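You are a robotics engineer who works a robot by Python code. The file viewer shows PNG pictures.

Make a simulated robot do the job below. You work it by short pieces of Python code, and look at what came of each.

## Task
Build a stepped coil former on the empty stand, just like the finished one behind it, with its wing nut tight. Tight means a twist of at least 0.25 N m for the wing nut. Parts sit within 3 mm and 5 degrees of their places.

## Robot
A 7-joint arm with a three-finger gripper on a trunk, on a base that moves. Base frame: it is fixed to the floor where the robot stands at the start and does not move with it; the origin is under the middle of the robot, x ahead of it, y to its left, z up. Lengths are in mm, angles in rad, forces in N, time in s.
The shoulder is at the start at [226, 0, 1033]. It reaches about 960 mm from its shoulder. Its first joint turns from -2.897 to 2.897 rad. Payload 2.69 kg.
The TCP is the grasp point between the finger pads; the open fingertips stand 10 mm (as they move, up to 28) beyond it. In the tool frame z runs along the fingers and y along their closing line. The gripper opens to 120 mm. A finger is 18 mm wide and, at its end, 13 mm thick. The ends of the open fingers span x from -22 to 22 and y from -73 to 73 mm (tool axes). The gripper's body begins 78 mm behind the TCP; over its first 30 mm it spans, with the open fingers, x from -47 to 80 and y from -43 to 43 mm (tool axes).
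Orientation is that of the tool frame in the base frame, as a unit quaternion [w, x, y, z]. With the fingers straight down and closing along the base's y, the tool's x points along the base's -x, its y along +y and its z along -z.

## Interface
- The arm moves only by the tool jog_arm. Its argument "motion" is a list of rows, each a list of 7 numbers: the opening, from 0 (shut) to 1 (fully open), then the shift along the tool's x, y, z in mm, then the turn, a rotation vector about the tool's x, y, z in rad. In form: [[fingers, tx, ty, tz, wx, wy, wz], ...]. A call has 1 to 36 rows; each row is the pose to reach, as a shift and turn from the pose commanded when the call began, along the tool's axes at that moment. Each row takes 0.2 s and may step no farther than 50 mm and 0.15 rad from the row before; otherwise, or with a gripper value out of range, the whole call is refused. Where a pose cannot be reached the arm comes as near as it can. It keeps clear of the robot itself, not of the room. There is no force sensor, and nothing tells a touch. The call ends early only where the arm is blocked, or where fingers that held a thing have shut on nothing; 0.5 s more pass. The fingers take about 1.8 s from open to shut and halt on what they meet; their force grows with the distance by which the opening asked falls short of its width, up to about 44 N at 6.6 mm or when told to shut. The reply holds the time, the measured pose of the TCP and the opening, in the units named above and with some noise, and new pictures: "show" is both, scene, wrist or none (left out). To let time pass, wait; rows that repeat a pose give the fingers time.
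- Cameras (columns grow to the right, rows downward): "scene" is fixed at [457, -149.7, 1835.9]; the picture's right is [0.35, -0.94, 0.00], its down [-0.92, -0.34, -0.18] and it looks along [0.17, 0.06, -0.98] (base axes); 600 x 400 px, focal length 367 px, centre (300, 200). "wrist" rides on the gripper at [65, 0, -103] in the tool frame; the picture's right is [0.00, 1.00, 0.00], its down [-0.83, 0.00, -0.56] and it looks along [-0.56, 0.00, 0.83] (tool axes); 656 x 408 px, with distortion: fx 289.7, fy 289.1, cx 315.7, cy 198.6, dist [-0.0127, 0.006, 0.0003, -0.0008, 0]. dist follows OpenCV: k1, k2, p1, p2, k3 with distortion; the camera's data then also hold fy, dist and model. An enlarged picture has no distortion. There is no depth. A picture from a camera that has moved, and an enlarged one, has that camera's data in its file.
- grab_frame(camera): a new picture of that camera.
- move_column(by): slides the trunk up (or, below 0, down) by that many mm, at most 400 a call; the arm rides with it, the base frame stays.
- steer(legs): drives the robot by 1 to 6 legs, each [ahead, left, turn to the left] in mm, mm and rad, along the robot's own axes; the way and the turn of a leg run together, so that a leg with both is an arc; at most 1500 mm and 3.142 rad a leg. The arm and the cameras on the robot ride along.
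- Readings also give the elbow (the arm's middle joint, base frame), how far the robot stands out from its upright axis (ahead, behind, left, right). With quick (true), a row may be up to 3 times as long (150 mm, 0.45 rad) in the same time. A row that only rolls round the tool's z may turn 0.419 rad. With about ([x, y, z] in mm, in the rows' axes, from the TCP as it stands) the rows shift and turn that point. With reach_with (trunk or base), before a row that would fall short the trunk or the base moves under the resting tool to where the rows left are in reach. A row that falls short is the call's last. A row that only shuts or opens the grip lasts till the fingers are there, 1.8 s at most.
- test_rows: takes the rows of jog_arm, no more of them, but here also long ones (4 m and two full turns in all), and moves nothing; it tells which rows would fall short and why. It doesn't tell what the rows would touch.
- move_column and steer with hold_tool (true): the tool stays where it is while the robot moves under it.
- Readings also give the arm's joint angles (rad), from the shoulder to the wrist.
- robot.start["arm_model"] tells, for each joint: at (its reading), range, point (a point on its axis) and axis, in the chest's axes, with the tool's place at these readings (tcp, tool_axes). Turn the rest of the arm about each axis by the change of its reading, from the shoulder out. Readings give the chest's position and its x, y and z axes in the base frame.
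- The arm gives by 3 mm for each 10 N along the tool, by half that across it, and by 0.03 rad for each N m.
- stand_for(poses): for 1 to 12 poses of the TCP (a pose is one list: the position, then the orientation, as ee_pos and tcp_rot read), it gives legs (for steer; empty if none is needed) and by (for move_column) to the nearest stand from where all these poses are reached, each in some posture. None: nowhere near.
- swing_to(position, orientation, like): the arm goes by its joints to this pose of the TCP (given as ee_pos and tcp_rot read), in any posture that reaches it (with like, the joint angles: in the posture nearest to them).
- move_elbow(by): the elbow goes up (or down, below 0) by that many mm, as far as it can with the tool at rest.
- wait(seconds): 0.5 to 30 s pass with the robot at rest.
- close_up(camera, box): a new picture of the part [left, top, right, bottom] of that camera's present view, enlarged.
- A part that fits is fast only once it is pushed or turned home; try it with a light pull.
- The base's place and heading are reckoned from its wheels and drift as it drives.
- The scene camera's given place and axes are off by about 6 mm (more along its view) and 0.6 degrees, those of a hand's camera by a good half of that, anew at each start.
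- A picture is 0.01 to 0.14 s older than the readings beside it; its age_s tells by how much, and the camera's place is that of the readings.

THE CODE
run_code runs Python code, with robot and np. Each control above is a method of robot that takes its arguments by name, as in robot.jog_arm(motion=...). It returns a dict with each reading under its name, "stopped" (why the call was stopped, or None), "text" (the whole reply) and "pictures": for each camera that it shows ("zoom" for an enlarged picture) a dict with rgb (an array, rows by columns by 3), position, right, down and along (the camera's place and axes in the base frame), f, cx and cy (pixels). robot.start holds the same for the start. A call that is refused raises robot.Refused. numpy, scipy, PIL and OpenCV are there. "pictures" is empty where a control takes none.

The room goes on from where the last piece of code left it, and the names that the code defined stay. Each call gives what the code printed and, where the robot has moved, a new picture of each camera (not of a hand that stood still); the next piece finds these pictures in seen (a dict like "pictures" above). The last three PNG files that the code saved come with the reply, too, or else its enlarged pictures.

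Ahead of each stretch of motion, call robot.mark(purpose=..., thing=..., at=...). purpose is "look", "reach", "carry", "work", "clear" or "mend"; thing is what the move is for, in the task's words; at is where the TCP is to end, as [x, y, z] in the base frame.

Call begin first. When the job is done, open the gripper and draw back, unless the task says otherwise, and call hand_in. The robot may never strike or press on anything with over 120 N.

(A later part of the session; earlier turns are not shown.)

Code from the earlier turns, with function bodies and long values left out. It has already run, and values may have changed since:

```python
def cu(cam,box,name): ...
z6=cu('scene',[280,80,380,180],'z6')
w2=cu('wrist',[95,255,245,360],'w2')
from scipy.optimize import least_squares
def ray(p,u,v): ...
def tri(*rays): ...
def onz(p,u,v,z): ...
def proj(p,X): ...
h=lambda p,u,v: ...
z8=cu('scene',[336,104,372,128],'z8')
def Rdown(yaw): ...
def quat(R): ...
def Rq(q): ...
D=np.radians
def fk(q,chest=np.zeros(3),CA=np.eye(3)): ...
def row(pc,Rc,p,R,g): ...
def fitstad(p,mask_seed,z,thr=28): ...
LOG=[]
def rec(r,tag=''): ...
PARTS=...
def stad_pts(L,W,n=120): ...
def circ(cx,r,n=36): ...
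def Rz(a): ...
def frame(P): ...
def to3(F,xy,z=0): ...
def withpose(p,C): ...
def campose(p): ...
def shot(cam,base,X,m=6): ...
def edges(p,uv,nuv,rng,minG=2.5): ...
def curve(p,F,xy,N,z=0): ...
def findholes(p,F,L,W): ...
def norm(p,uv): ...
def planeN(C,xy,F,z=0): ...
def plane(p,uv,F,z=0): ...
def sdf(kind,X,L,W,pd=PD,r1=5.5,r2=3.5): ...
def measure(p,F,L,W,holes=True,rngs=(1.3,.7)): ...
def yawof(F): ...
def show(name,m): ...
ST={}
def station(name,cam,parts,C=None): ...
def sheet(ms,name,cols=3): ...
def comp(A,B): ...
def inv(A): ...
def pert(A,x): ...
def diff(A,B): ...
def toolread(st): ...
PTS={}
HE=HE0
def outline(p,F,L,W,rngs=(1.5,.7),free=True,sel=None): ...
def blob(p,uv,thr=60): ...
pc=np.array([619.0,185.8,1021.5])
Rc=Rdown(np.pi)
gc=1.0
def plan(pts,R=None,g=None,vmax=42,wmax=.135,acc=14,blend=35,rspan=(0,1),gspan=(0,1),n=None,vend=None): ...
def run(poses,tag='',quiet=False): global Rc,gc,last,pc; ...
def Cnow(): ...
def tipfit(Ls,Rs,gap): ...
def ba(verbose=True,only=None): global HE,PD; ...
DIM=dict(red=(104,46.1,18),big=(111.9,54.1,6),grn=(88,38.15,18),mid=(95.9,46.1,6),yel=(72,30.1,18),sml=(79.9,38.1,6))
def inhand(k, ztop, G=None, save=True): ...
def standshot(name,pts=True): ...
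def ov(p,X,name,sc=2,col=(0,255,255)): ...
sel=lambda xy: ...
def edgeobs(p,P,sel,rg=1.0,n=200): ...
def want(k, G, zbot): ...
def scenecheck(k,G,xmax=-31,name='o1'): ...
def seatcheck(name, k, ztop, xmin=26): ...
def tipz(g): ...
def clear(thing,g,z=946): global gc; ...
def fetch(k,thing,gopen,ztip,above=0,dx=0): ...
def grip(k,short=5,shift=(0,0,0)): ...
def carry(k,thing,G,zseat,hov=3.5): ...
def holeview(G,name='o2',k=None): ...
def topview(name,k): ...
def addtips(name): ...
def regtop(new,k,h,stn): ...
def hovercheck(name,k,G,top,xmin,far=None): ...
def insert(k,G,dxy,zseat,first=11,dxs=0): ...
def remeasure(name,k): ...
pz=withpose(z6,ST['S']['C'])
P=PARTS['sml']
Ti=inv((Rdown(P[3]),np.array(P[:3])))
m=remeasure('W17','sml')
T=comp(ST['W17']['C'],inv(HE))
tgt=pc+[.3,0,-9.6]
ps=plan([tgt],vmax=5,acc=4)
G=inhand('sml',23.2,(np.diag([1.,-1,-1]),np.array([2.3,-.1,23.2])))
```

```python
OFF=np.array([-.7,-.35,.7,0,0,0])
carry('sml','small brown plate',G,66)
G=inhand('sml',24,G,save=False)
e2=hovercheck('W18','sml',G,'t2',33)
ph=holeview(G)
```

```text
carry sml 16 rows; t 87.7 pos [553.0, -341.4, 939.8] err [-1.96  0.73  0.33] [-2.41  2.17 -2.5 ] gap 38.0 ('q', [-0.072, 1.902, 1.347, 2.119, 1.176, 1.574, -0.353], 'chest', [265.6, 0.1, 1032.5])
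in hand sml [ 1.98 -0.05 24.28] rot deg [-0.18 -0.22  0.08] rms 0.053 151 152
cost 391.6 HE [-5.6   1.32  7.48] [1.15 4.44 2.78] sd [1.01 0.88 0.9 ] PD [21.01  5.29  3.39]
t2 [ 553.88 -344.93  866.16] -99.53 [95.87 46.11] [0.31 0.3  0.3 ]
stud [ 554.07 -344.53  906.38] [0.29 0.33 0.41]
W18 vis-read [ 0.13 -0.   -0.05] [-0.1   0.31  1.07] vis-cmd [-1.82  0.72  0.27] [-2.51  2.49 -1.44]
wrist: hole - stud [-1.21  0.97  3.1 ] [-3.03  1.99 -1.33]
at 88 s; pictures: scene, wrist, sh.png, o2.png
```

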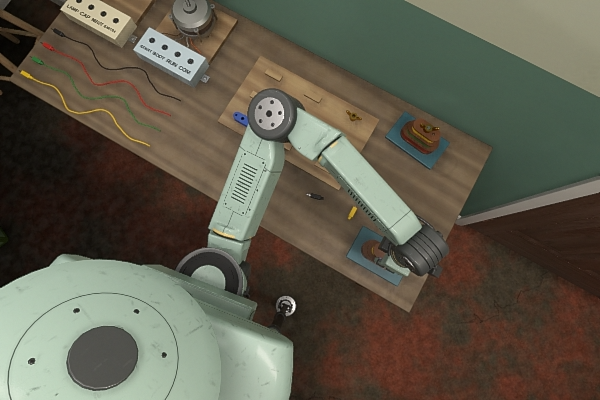

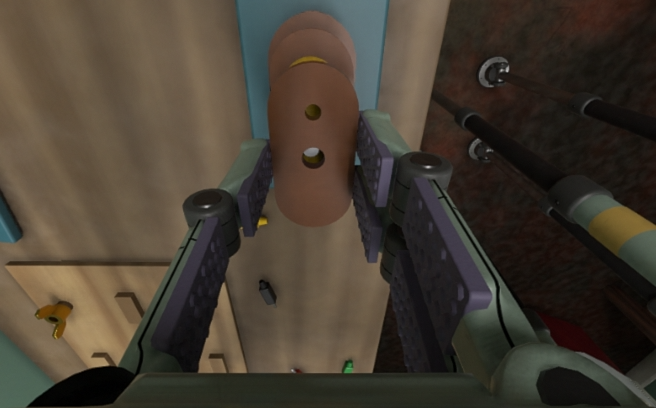

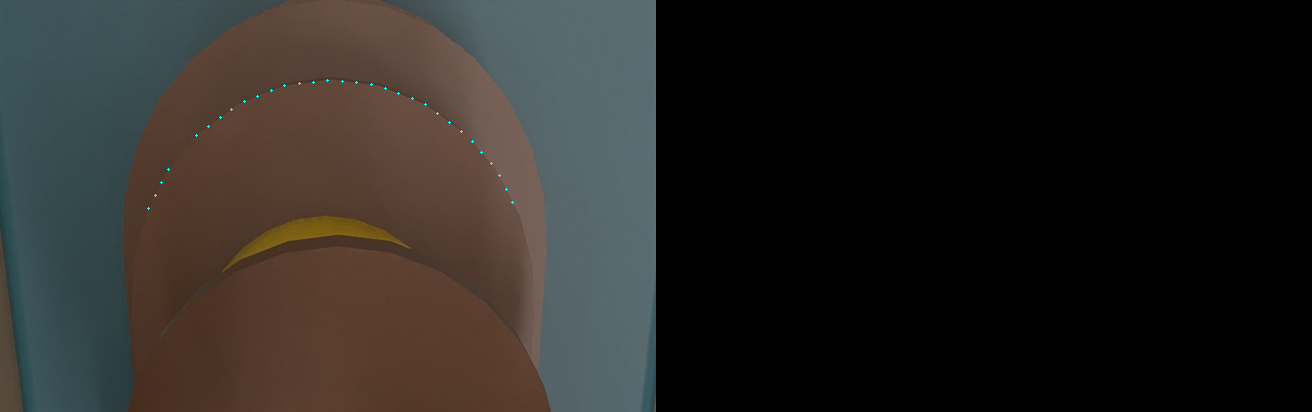

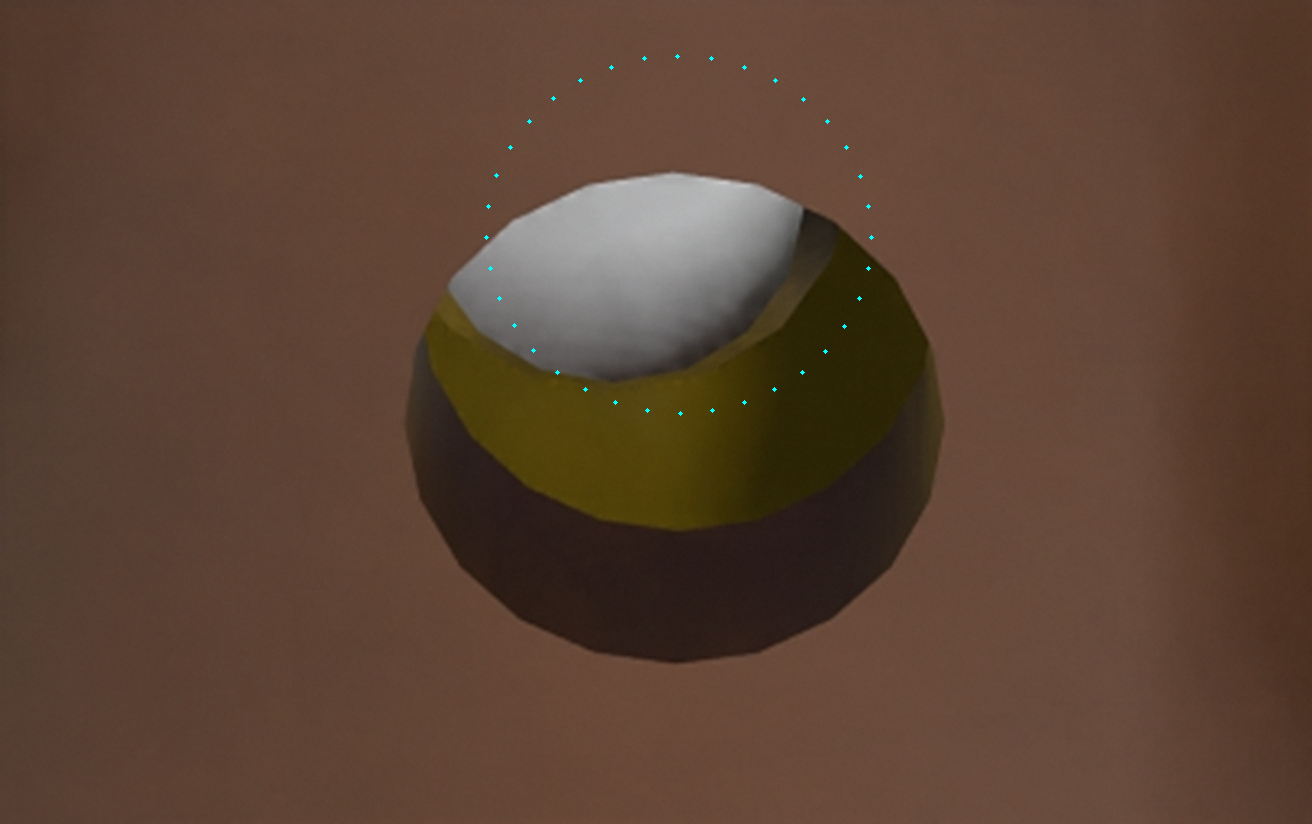

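```python
print(last['text'])
r=robot.wait(seconds=.5);rec(r,'wait');print(r['text'])
e2=hovercheck('W19','sml',G,'t2',33)
ph=holeview(G)
```

```text
clock: 87.7
ee_pos: [553.0, -341.4, 939.8]
tcp_rot: [-0.002, -0.646, 0.764, -0.003]
finger_gap: 38.0
joint angles: [-0.072, 1.902, 1.347, 2.119, 1.176, 1.574, -0.353]
elbow: [701.3, -10.8, 1157.6]
joints allow a turn about the tool's z of: [3.491, -2.618]
trunk travel left (down, up): [-610.0, 3.0]
robot x, y, heading: [137.4, -1.2, -0.004]
stands out: [641.0, 306.0, 306.0, 427.0]
chest position: [265.6, 0.1, 1032.5]
chest axes: [[1.0, -0.0013, 0.0], [0.0013, 1.0, 0.0], [0.0, 0.0, 1.0]]
clock: 88.2
ee_pos: [553.0, -341.3, 939.9]
tcp_rot: [-0.002, -0.646, 0.764, -0.002]
finger_gap: 38.0
joint angles: [-0.072, 1.902, 1.347, 2.119, 1.176, 1.574, -0.351]
elbow: [701.3, -10.8, 1157.6]
trunk travel left (down, up): [-610.0, 3.0]
robot x, y, heading: [137.4, -1.2, -0.004]
stands out: [641.0, 306.0, 306.0, 427.0]
chest position: [265.6, 0.1, 1032.5]
chest axes: [[1.0, -0.0013, 0.0], [0.0013, 1.0, 0.0], [0.0, 0.0, 1.0]]
cost 400.8 HE [-5.61  1.33  7.48] [1.17 4.48 2.79] sd [1.01 0.88 0.9 ] PD [21.01  5.29  3.39]
t2 [ 553.89 -344.9   866.08] -99.53 [95.87 46.11] [0.3  0.3  0.29]
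stud [ 554.07 -344.53  906.36] [0.29 0.32 0.41]
W19 vis-read [ 0.2  -0.11  0.11] [-0.57 -0.04  1.04] vis-cmd [-1.76  0.72  0.53] [-1.45  3.43 -1.46]
wrist: hole - stud [-1.18  1.    3.38] [-1.97  2.93 -1.34]
at 88 s; pictures: scene, wrist, sh.png, o2.png
```

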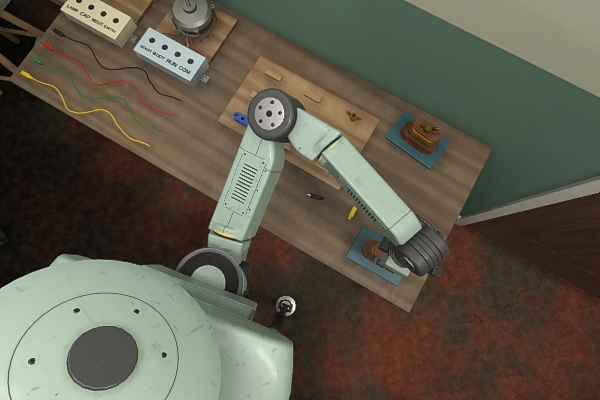

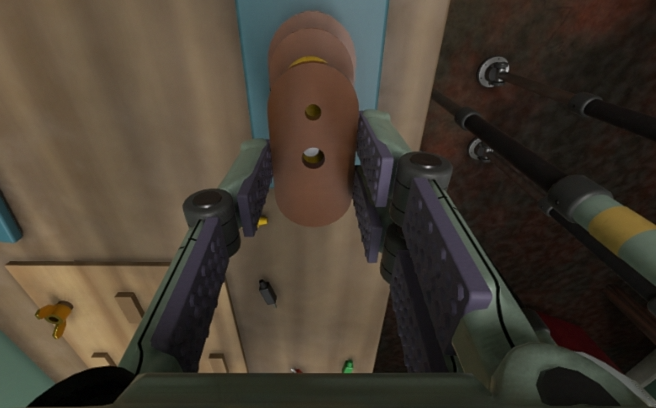

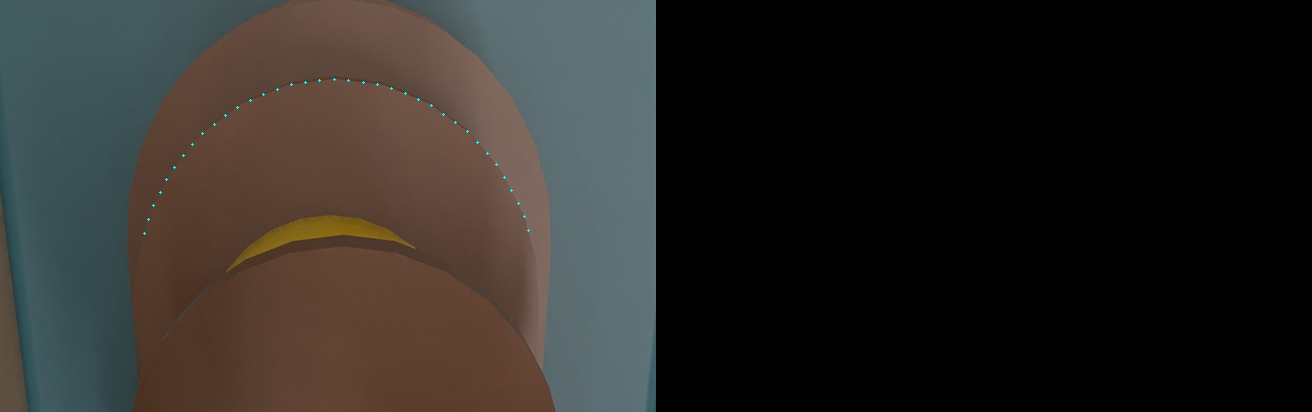

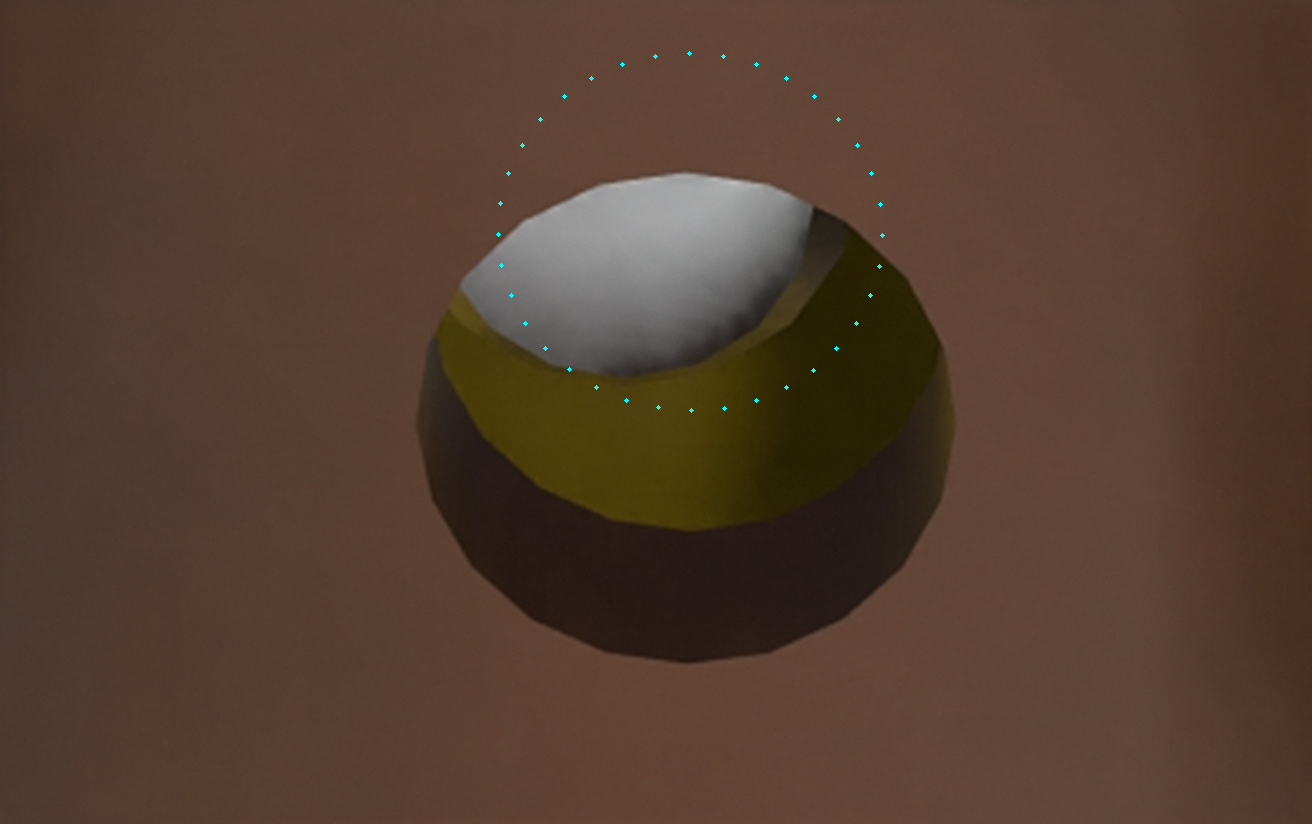

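```python
nutc=onz(withpose(z8,ST['S']['C']),592/2,396/2,827)
pn19=shot('wrist',withpose(ST['W19']['base'],ST['W19']['C']),nutc+np.array([[-30,-35,-25],[30,35,20],[30,-35,20],[-30,35,-25]]),1)
ok=insert('sml',G,(1.1,-.85),66,first=10)
seatcheck('o1','sml',72)
ov(pn19,nutc[None],'o2')
```

```text
enter 4 rows; t 89.2 pos [555.2, -343.3, 930.1] err [-0.86 -0.32  0.63] [-0.89  3.47  0.31] gap 38.0 
in hand sml [ 1.95 -0.05 24.37] rot deg [-0.08 -0.3   0.04] rms 0.054 146 152
held back by 0.54
seat 4 rows; t 90.3 pos [553.8, -343.2, 914.3] err [-2.26 -0.22  0.67] [-0.89  3.47  0.31] gap 38.0
at 90 s; pictures: scene, wrist, o1.png, o2.png
```

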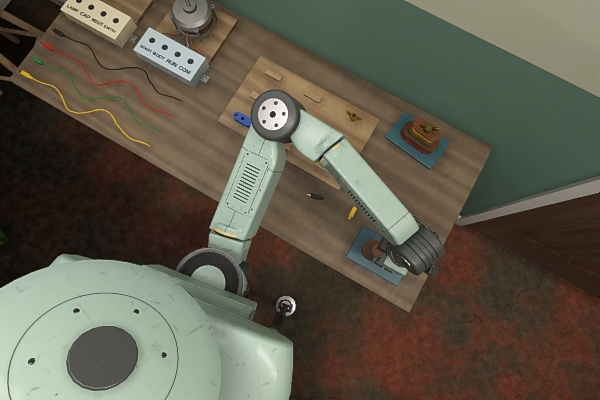

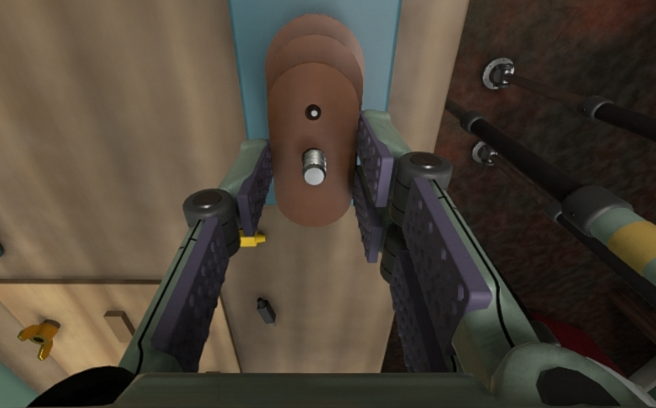

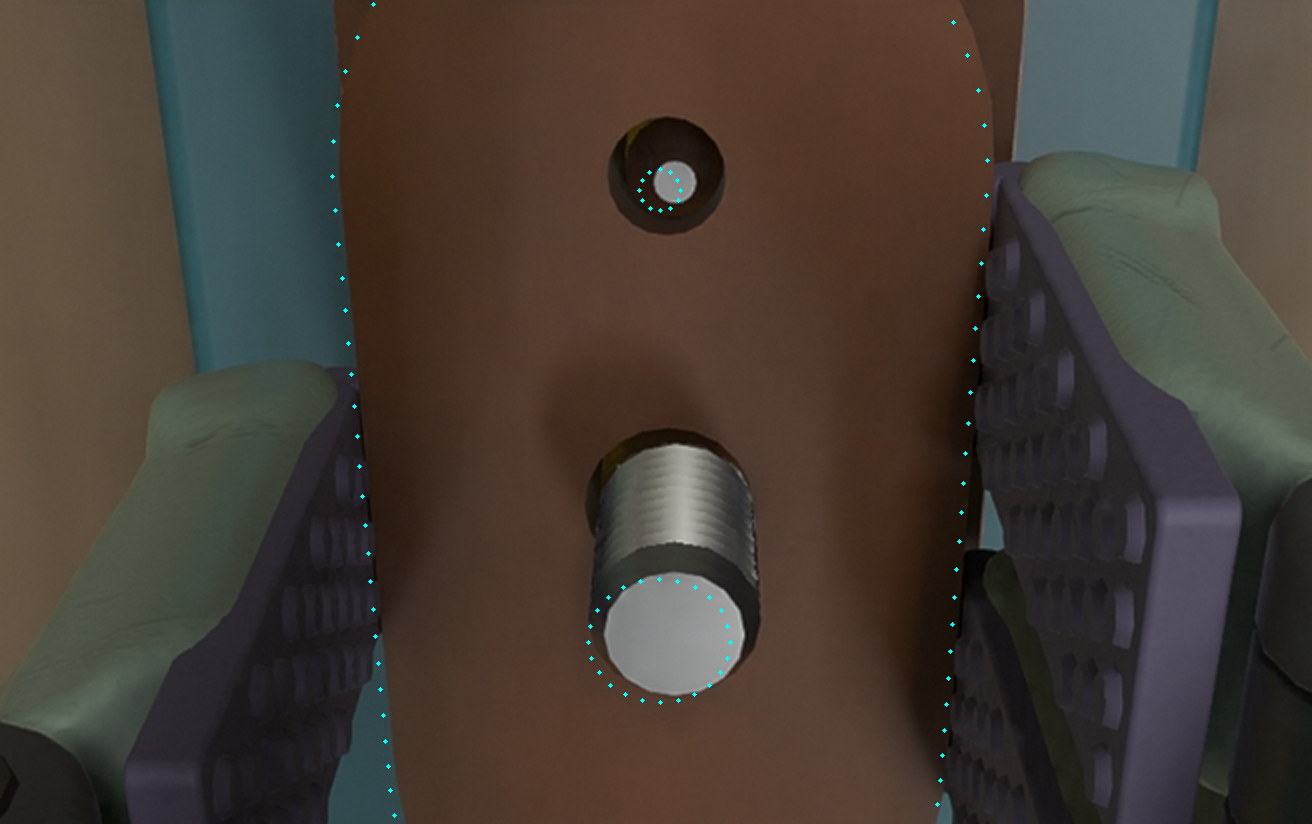

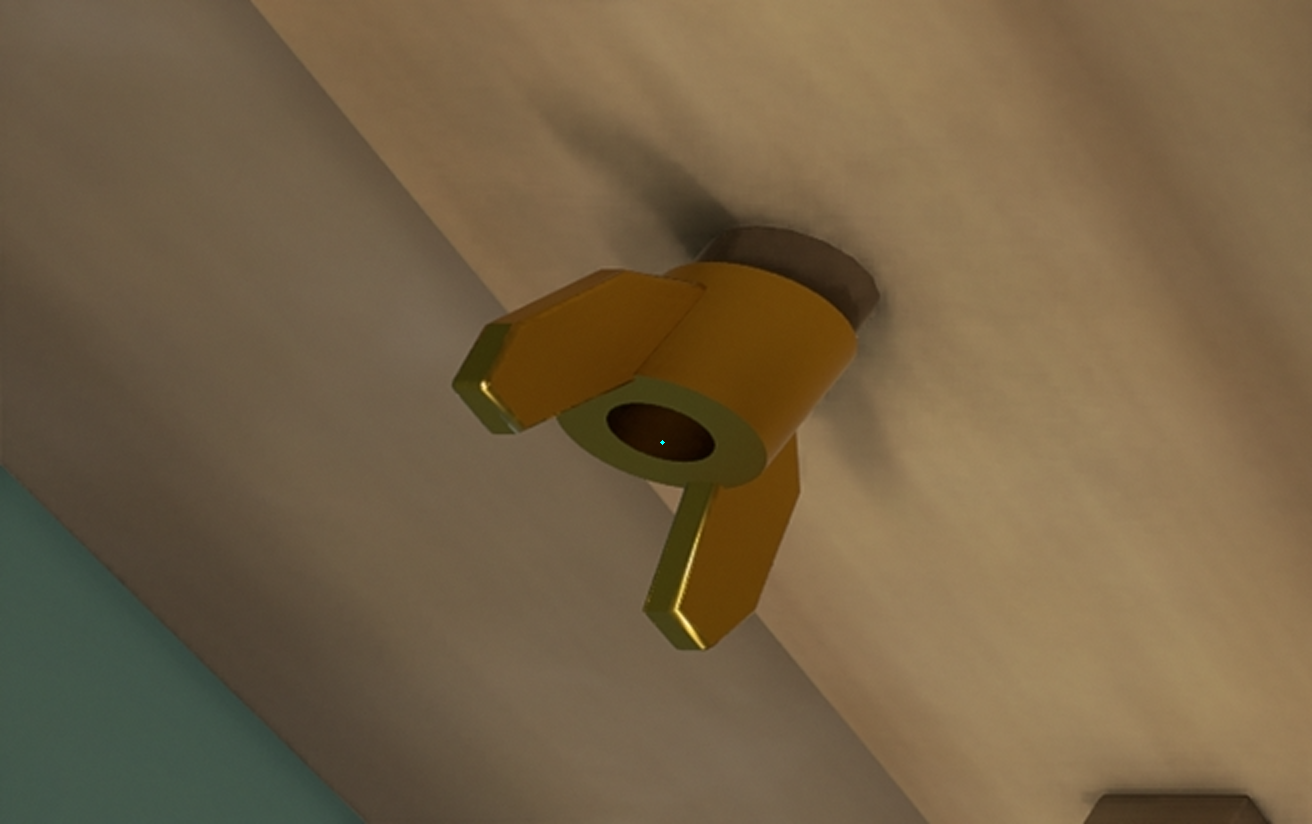

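```python
A=withpose(z8,ST['S']['C']);B=withpose(w2,ST['W0']['C']);Cc=withpose(pn19,ST['W19']['C'])
nc,e=tri(h(A,592,396),h(B,332,633),h(Cc,661,432));print('hub top centre',nc,e)
# wing top outer corners on the robot's side
wa,e1=tri(h(A,368,237),h(Cc,705,648));wb_,e2_=tri(h(A,836,491),h(Cc,484,385));print(wa,e1,wb_,e2_)
yawn=np.arctan2(*(wb_-wa)[1::-1]);print('wing yaw',np.degrees(yawn),np.linalg.norm(wb_-wa))
Fn=frame([*nc,yawn])
for nm,uv in dict(hubL=(475,397),hubR=(709,397),holeL=(533,396),holeR=(651,396)).items(): print(nm,np.linalg.norm(onz(A,uv[0]/2,uv[1]/2,nc[2])-nc))
# wing outline in its own plane
for uv in [(705,288),(625,270),(512,324),(484,385),(522,428),(635,380),(718,488),(678,610),(705,648),(755,610),(800,490)]:
    o,d=h(Cc,*uv);o=Fn[0].T@(o-Fn[1]);d=Fn[0].T@d;print(uv,o+d*(-1.8-o[1])/d[1])
X=np.r_[to3(Fn,circ(0,10.9,36)[0]),to3(Fn,circ(0,5.5,24)[0]),to3(Fn,circ(0,11,36)[0],-16),to3(Fn,circ(0,10,36)[0],806-nc[2])]
ov(Cc,X,'o2')
```

```text
hub top centre [ 904.52 -145.51  826.03] [0.32, 0.15, 0.22]
[ 907.27 -121.83  836.51] [0.33, 0.33] [ 898.94 -168.61  836.59] [0.15, 0.15]
wing yaw -100.09983015991722 47.51787559744561
hubL 10.850606968072281
hubR 10.208060971897542
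holeL 5.628594354876895
holeR 4.991188179629853
(705, 288) [ 10.74  -1.8  -10.62]
(625, 270) [20.7  -1.8  -5.54]
(512, 324) [26.91 -1.8   5.63]
(484, 385) [24.26 -1.8  10.91]
(522, 428) [16.84 -1.8  10.8 ]
(635, 380) [ 9.65 -1.8   0.14]
(718, 488) [-9.45 -1.8   0.4 ]
(678, 610) [-16.23  -1.8   10.62]
(705, 648) [-22.94  -1.8   10.97]
(755, 610) [-25.38  -1.8    5.03]
(800, 490) [-19.34  -1.8   -5.84]
at 90 s; pictures: o2.png
```

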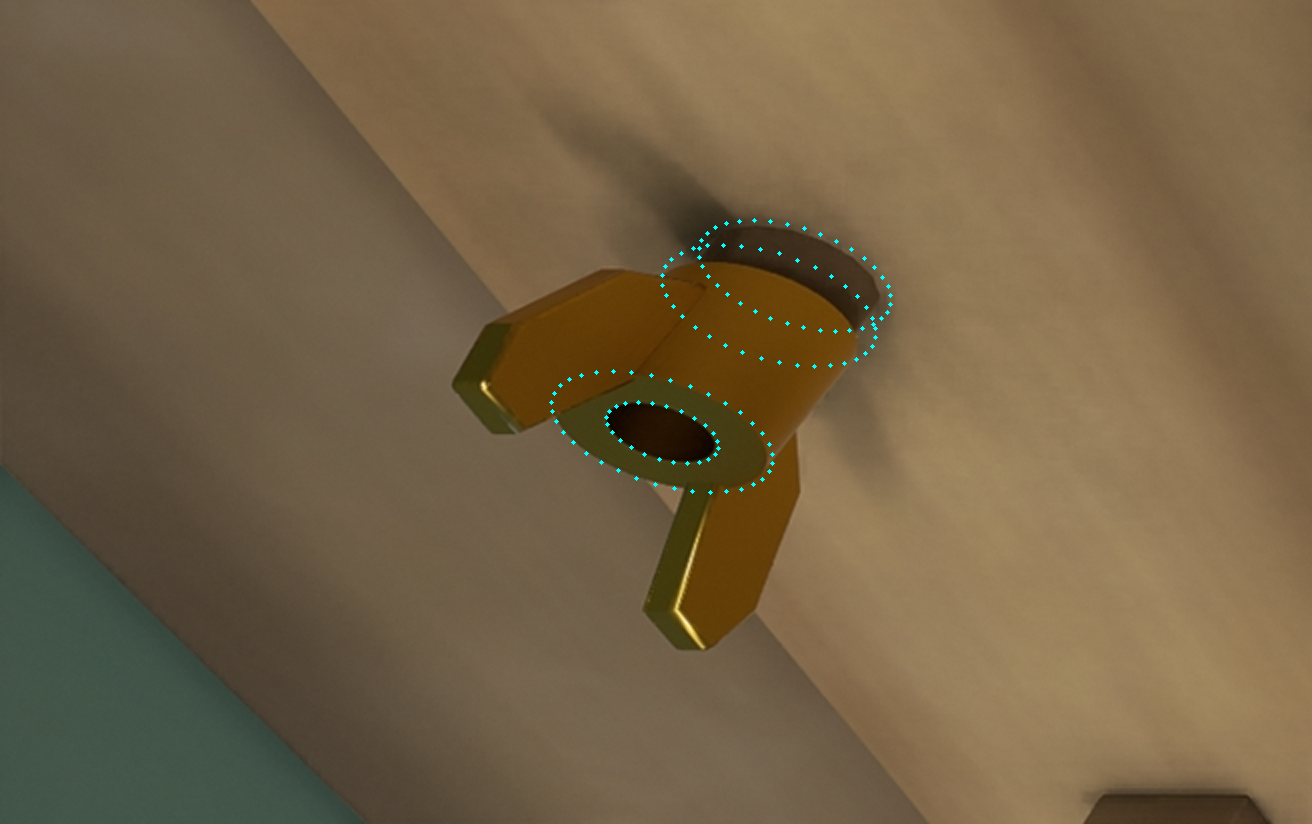

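```python
clear('small brown plate',54)
topview('W20','sml')
DIM['nut']=(20.8,20.8,14);NUT=[904.5,-145.4,826.0,yawn]
PARTS['nut']=NUT+list(DIM['nut'])
OFFT=np.array([-.4,-.2,.2,0,0,0])
Tg=fetch('nut','wing nut',40,815.2)
def hubfit(F,name='ih'):
    base=withpose(robot.grab_frame(camera='wrist')['pictures']['wrist'],HE)
    p=shot('wrist',base,to3(F,np.array([[-14,-14],[14,14]])),2)
    for rg in (2,1,.5):
        xy,N=circ(0,RH,72);kk=np.abs(xy[:,1])>3.5;kk&=(np.abs(xy[:,1])<8.5)
        e,ok=edges(p,*curve(p,F,xy[kk],N[kk]),rg*p['f']/130);Eo=norm(p,e[ok])
        e,ok=edges(p,*curve(p,F,*circ(0,5.3,48)),rg*p['f']/130);Eh=norm(p,e[ok])
        fn=lambda x:np.r_[np.linalg.norm(planeN(HE,Eo,F)-x[:2],axis=1)-x[2],np.linalg.norm(planeN(HE,Eh,F)-x[:2],axis=1)-x[3]]
        s=least_squares(fn,[0,0,RH,5.3],loss='cauchy',f_scale=.1);res=fn(s.x);F=(F[0],to3(F,s.x[:2])[0])
    print('hub',F[1],'radii',s.x[2:].round(3).tolist(),'rms',res.std().round(3))
    sheet([dict(pic=p,E=dict(o=Eo,h=Eh))],name,1);return F,s.x[2:]
RH=10.45
Tn=(Rq(last['tcp_rot']),np.array(last['ee_pos']))
Gn,rad=hubfit(comp(inv(Tn),frame(NUT)))
```

```text
clear 5 rows; t 92.2 pos [554.9, -343.3, 945.8] err [-1.16 -0.32 -0.2 ] [-0.89  3.47  0.31] gap 53.7 
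reach nut 16 rows; t 95.8 pos [904.2, -145.8, 843.0] err [-0.7 -0.6  0.6] [-1.53 -1.28 -0.69] gap 40.4 ('q', [-0.522, 1.635, 1.522, 1.562, 1.508, 1.618, 0.703], 'chest', [263.0, 0.8, 1032.5])
hub [-0.94 -0.1  17.  ] radii [10.622, 5.396] rms 0.009
at 96 s; pictures: scene, wrist, ih.png
```

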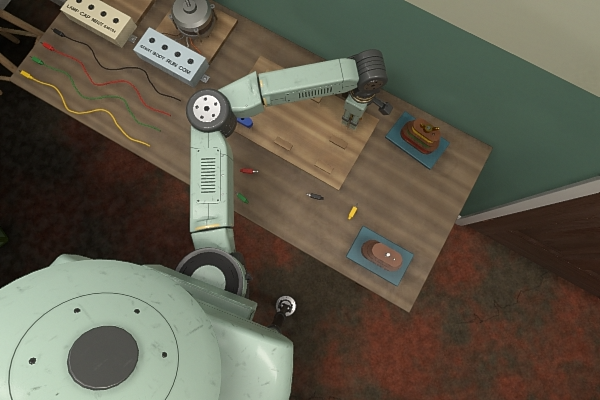

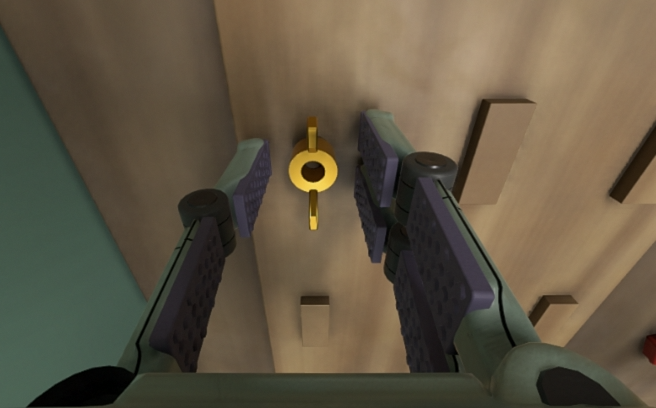

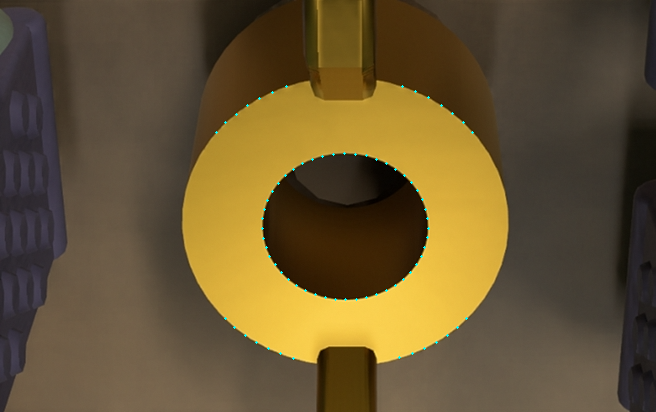

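```python
run([(pc+[0,0,.6],Rc,14.5/120)],'grip nut',True)
Gn,rad=hubfit((Gn[0],np.array([-.5,0,16.5])))
addtips('W20');regtop('t3','sml',72,'W20');ba(only=['t3','stud','pin','W20','bas'])
print(last['text'])
```

```text
grip nut 1 rows; t 96.9 pos [903.6, -145.0, 844.2] err [-1.3  0.2  1.2] [-1.53 -1.28 -0.69] gap 19.6 
hub [-0.16  0.73 16.5 ] radii [10.463, 5.314] rms 0.008
tip radii 36.08167726827155 11.283791670955125
t3 (array([ 554.4 , -345.18,  890.16]), np.float64(-99.42), array([79.69, 37.99]), np.float64(0.056), 153)
cost 408.8 HE [-5.61  1.33  7.48] [1.18 4.5  2.79] sd [1.01 0.87 0.89] PD [21.01  5.29  3.39]
bas [ 554.04 -344.53  818.14] -99.51 [111.86  54.07] [0.3  0.32 0.27]
t3 [ 554.43 -344.95  890.13] -99.41 [79.92 38.08] [0.29 0.29 0.31]
stud [ 554.07 -344.54  906.34] [0.29 0.32 0.4 ]
pin [ 550.61 -365.24  889.9 ] [0.29 0.31 0.47]
W20 vis-read [-0.01  0.08  0.38] [ 0.1  -0.21  0.14] vis-cmd [-1.17 -0.24  0.18] [-0.8   3.26  0.45]
clock: 96.9
ee_pos: [903.6, -145.0, 844.2]
tcp_rot: [0.0, -0.642, 0.767, -0.001]
finger_gap: 19.6
joint angles: [-0.522, 1.637, 1.522, 1.562, 1.506, 1.62, 0.703]
elbow: [694.0, 148.1, 1060.2]
joints allow a turn about the tool's z of: [2.269, -3.665]
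trunk travel left (down, up): [-610.0, 3.0]
robot x, y, heading: [137.4, -1.2, -0.004]
stands out: [816.0, 306.0, 306.0, 306.0]
chest position: [263.0, 0.8, 1032.5]
chest axes: [[1.0, -0.0013, 0.0], [0.0013, 1.0, 0.0], [0.0, 0.0, 1.0]]
at 97 s; pictures: scene, wrist, ih.png
```

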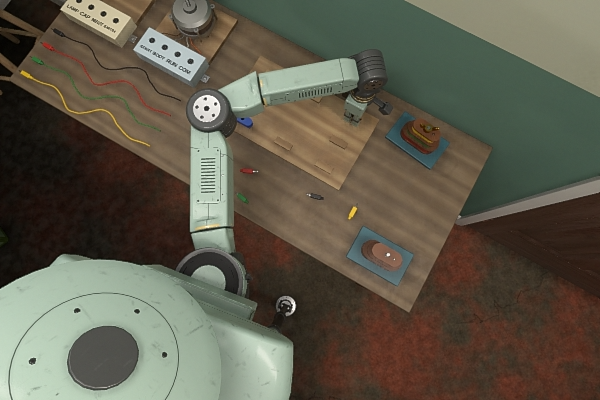

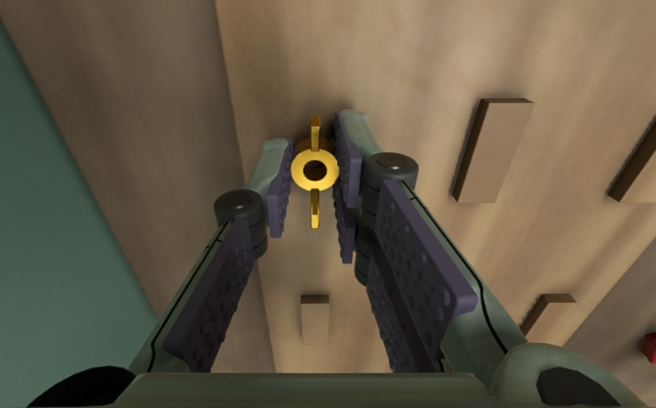

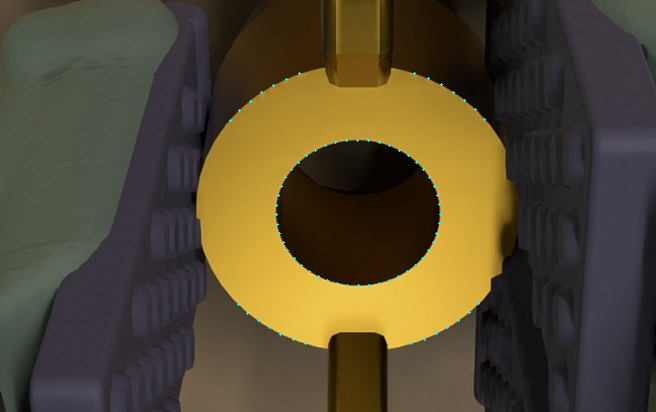

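```python
GN=np.array([-.2,.73,16.6]);G=(np.diag([1.,-1,-1]),GN)
OFF=np.array([-1.0,-.2,.5,0,0,0]);YAW=D(40)
def nutpose(yaw,zbot,c=None):
    R=Rdown(yaw);c=PTS['stud'][:2]-OFF[:2] if c is None else c
    return np.r_[c,zbot+14-OFF[2]]-R@GN,R
pw,Rw=nutpose(YAW,PTS['stud'][2]+2.5)
robot.mark(purpose='carry',thing='wing nut',at=[float(v) for v in pw-[0,0,5]])
ps=plan([[pc[0],pc[1],945],pw+[0,0,34],pw+[0,0,1.5]],Rw,blend=[42,40],vmax=40,wmax=.145,acc=12,rspan=(.04,.94));ps.append((pw,Rw,gc))
run(ps,'carry nut')
Gn,rad=hubfit((Gn[0],GN))
st=station('W21','wrist',[],Cnow());base=withpose(st['base'],st['C'])
P=PARTS['t3'];pb=shot('wrist',base,to3(frame(P),stad_pts(96,54,24)[0]),2);st['pb']=pb
ov(pb,np.r_[to3(frame(P),stad_pts(P[4],P[5],80)[0]),PTS['pin'][None]],'o1')
```

```text
carry nut 24 rows; t 102.1 pos [554.1, -343.8, 939.1] err [-0.65 -0.15  0.16] [ 2.56 -1.2  -2.13] gap 19.6 ('q', [-0.07, 1.962, 1.382, 2.103, 1.138, 1.531, -2.758], 'chest', [263.0, 0.8, 1032.5])
hub [-0.13  0.74 16.6 ] radii [10.47, 5.324] rms 0.009
at 102 s; pictures: scene, wrist, ih.png, o1.png
```

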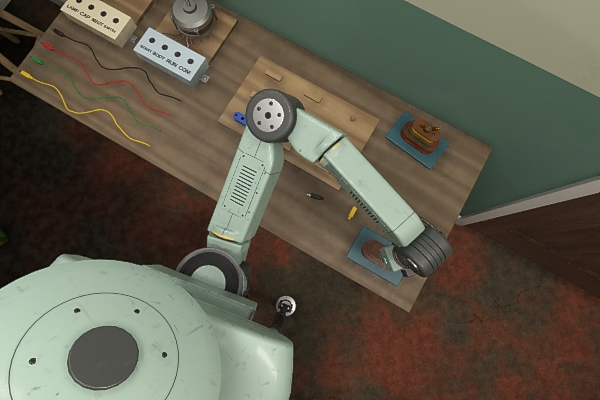

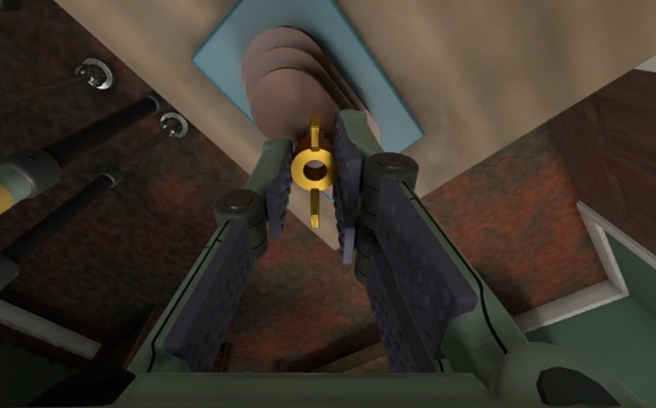

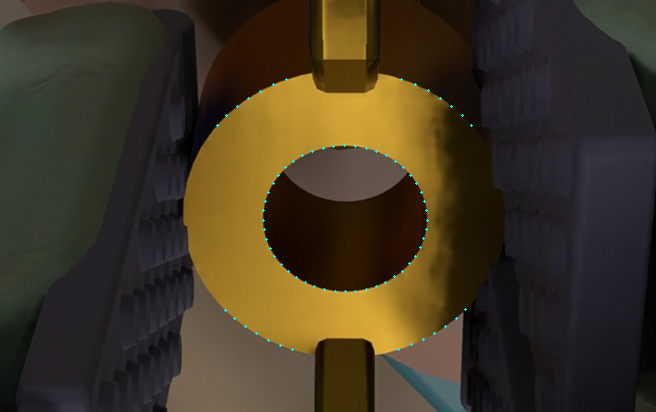

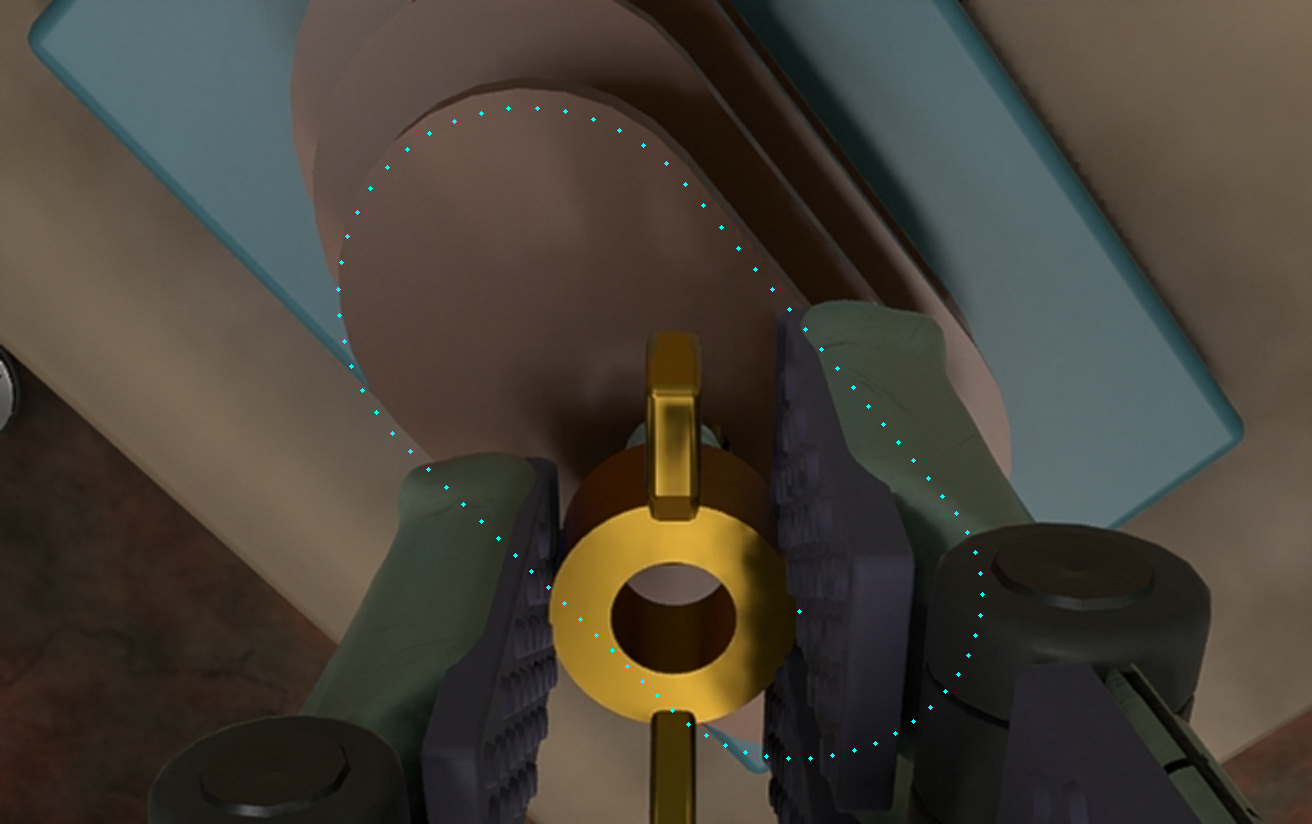

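```python
st=ST['W21'];P=PARTS['t3']
base=withpose(st['base'],st['C']);pb=shot('wrist',base,to3(frame(P),np.array([[-46,-25],[-46,25],[0,-25],[0,25]])),1)
F0=frame(P);F0=(F0[0],F0[1]+2*Rc[:,0])
m=outline(pb,F0,P[4],P[5],rngs=(.9,.5),sel=lambda xy:xy[:,0]<-12);show('t3',m);st['obs']['t3']=m
dF=m['F'][1]-frame(P)[1];print('shift',dF,Rc.T@dF)
P1=PARTS['t1'];pb1=shot('wrist',base,to3(frame(P1),np.array([[-60,-32],[-60,32],[-10,-32],[-10,32]])),1)
m1=outline(pb1,(frame(P1)[0],frame(P1)[1]+dF),P1[4],P1[5],rngs=(.8,.5),sel=lambda xy:xy[:,0]<-36);show('t1',m1);st['obs']['t1']=m1
st['w']=.5
ba(only=['t3','stud','W21'])
Gn,rad=hubfit((Gn[0],GN))
T=comp(st['C'],inv(HE));s_t=inv(T)[0]@PTS['stud']+inv(T)[1];print('stud tip in tool',s_t)
sheet([m,m1],'sh',2)
p=shot('wrist',withpose(st['base'],st['C']),PTS['stud']+np.array([[-10,-10,-16],[10,10,-16],[10,-10,16],[-10,10,16]]),2)
Fb=frame(PARTS['bas'])
ov(p,np.r_[to3(Fb,circ(0,4.05,24)[0],PTS['stud'][2]-Fb[1][2]),to3(frame(PARTS['t3']),circ(0,5.3,24)[0])],'o2')
```

```text
t3 (array([ 558.35, -344.36,  890.13]), np.float64(-92.18), array([79.92, 37.97]), np.float64(0.072), 50)
shift [3.92 0.58 0.  ] [3.38 2.08 0.  ]
t1 (array([ 559.94, -343.5 ,  842.24]), np.float64(-90.87), array([111.86,  52.21]), np.float64(0.054), 15)
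cost 466.8 HE [-5.75  1.21  7.48] [1.25 4.57 2.73] sd [0.96 0.83 0.88] PD [21.01  5.28  3.39]
t3 [ 554.61 -344.82  890.14] -99.32 [79.93 38.09] [0.26 0.26 0.29]
stud [ 554.24 -344.44  906.38] [0.25 0.29 0.4 ]
W21 vis-read [-1.11 -0.65 -0.33] [-0.05  2.05 -2.7 ] vis-cmd [-1.76 -0.8  -0.17] [ 2.51  0.85 -4.83]
hub [-0.27  0.62 16.6 ] radii [10.47, 5.324] rms 0.009
stud tip in tool [ 0.94  0.87 32.39]
at 102 s; pictures: ih.png, sh.png, o2.png
```

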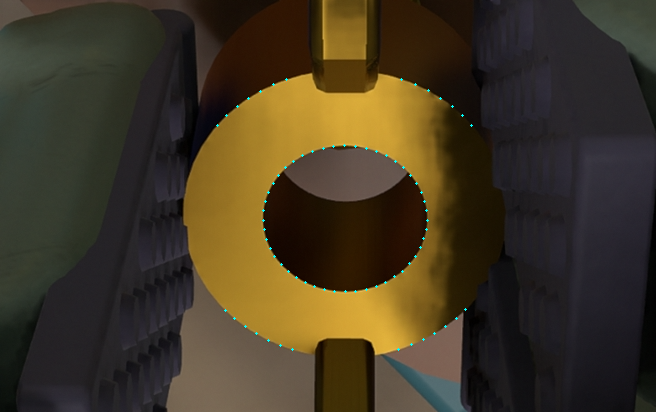

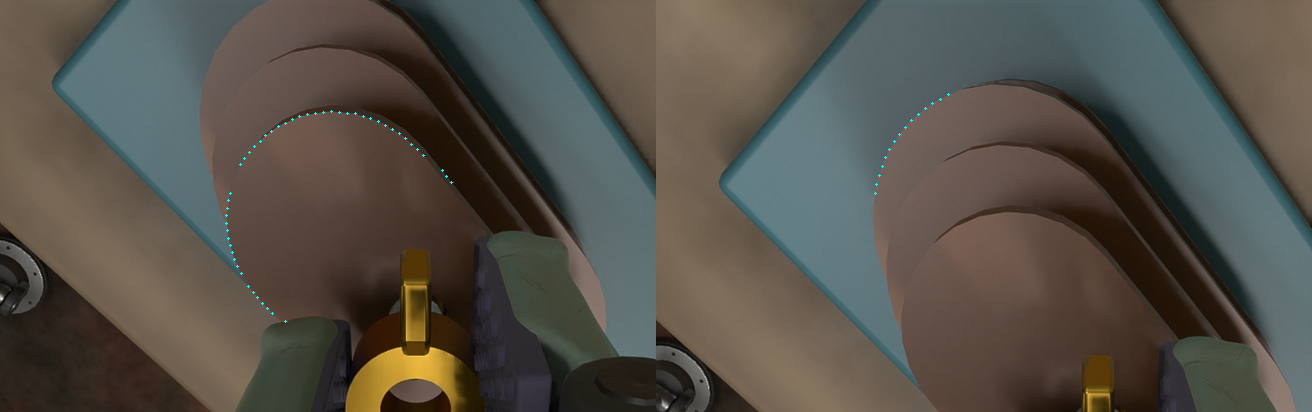

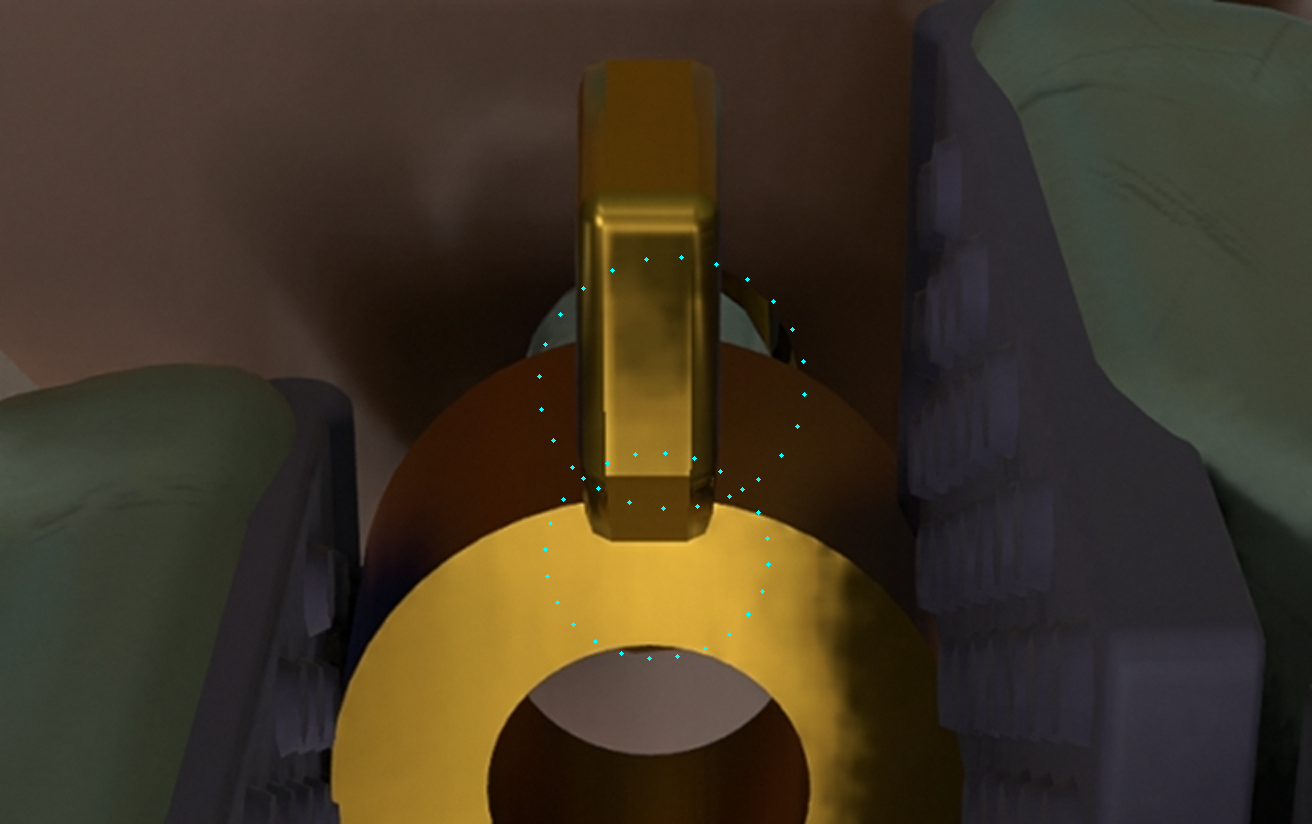

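```python
GN=np.array([-.27,.62,16.6])
p1=pc+1.4*Rc[:,0]+[0,0,-.4]
run([(p1,Rc,gc),(p1+[0,0,-1.2],Rc,gc),(p1+[0,0,-3.6],Rc,gc),(p1+[0,0,-6.4],Rc,gc)],'set nut',True)
def nutview(name='o2'):
    global Gn
    Gn,rad=hubfit((np.diag([1.,-1,-1]),GN))
    base=withpose(robot.grab_frame(camera='wrist')['pictures']['wrist'],HE)
    p=shot('wrist',base,to3(Gn,np.array([[-12,-12],[12,12]])),1)
    z=HE[1][2]+(Gn[1][2]-HE[1][2])*10.47/rad[0]
    top=LOG[-1]['r']['ee_pos'][2]-z;print('hub z in tool',round(z,2),'nut underside above plate',round(top-14-PARTS['t3'][2],2),'stud in nut',round(PTS['stud'][2]-top+14,2))
    ov(p,to3(Gn,circ(0,4.05,36)[0],PTS['stud'][2]-top),name);return p
p=nutview()
```

```text
set nut 4 rows; t 103.2 pos [554.7, -342.7, 933.3] err [-1.12  0.05  1.16] [ 4.44 -0.51 -4.01] gap 19.6 
hub [-0.26  0.62 16.6 ] radii [10.476, 5.329] rms 0.014
hub z in tool 16.53 nut underside above plate 12.62 stud in nut 3.61
at 103 s; pictures: scene, wrist, ih.png, o2.png
```

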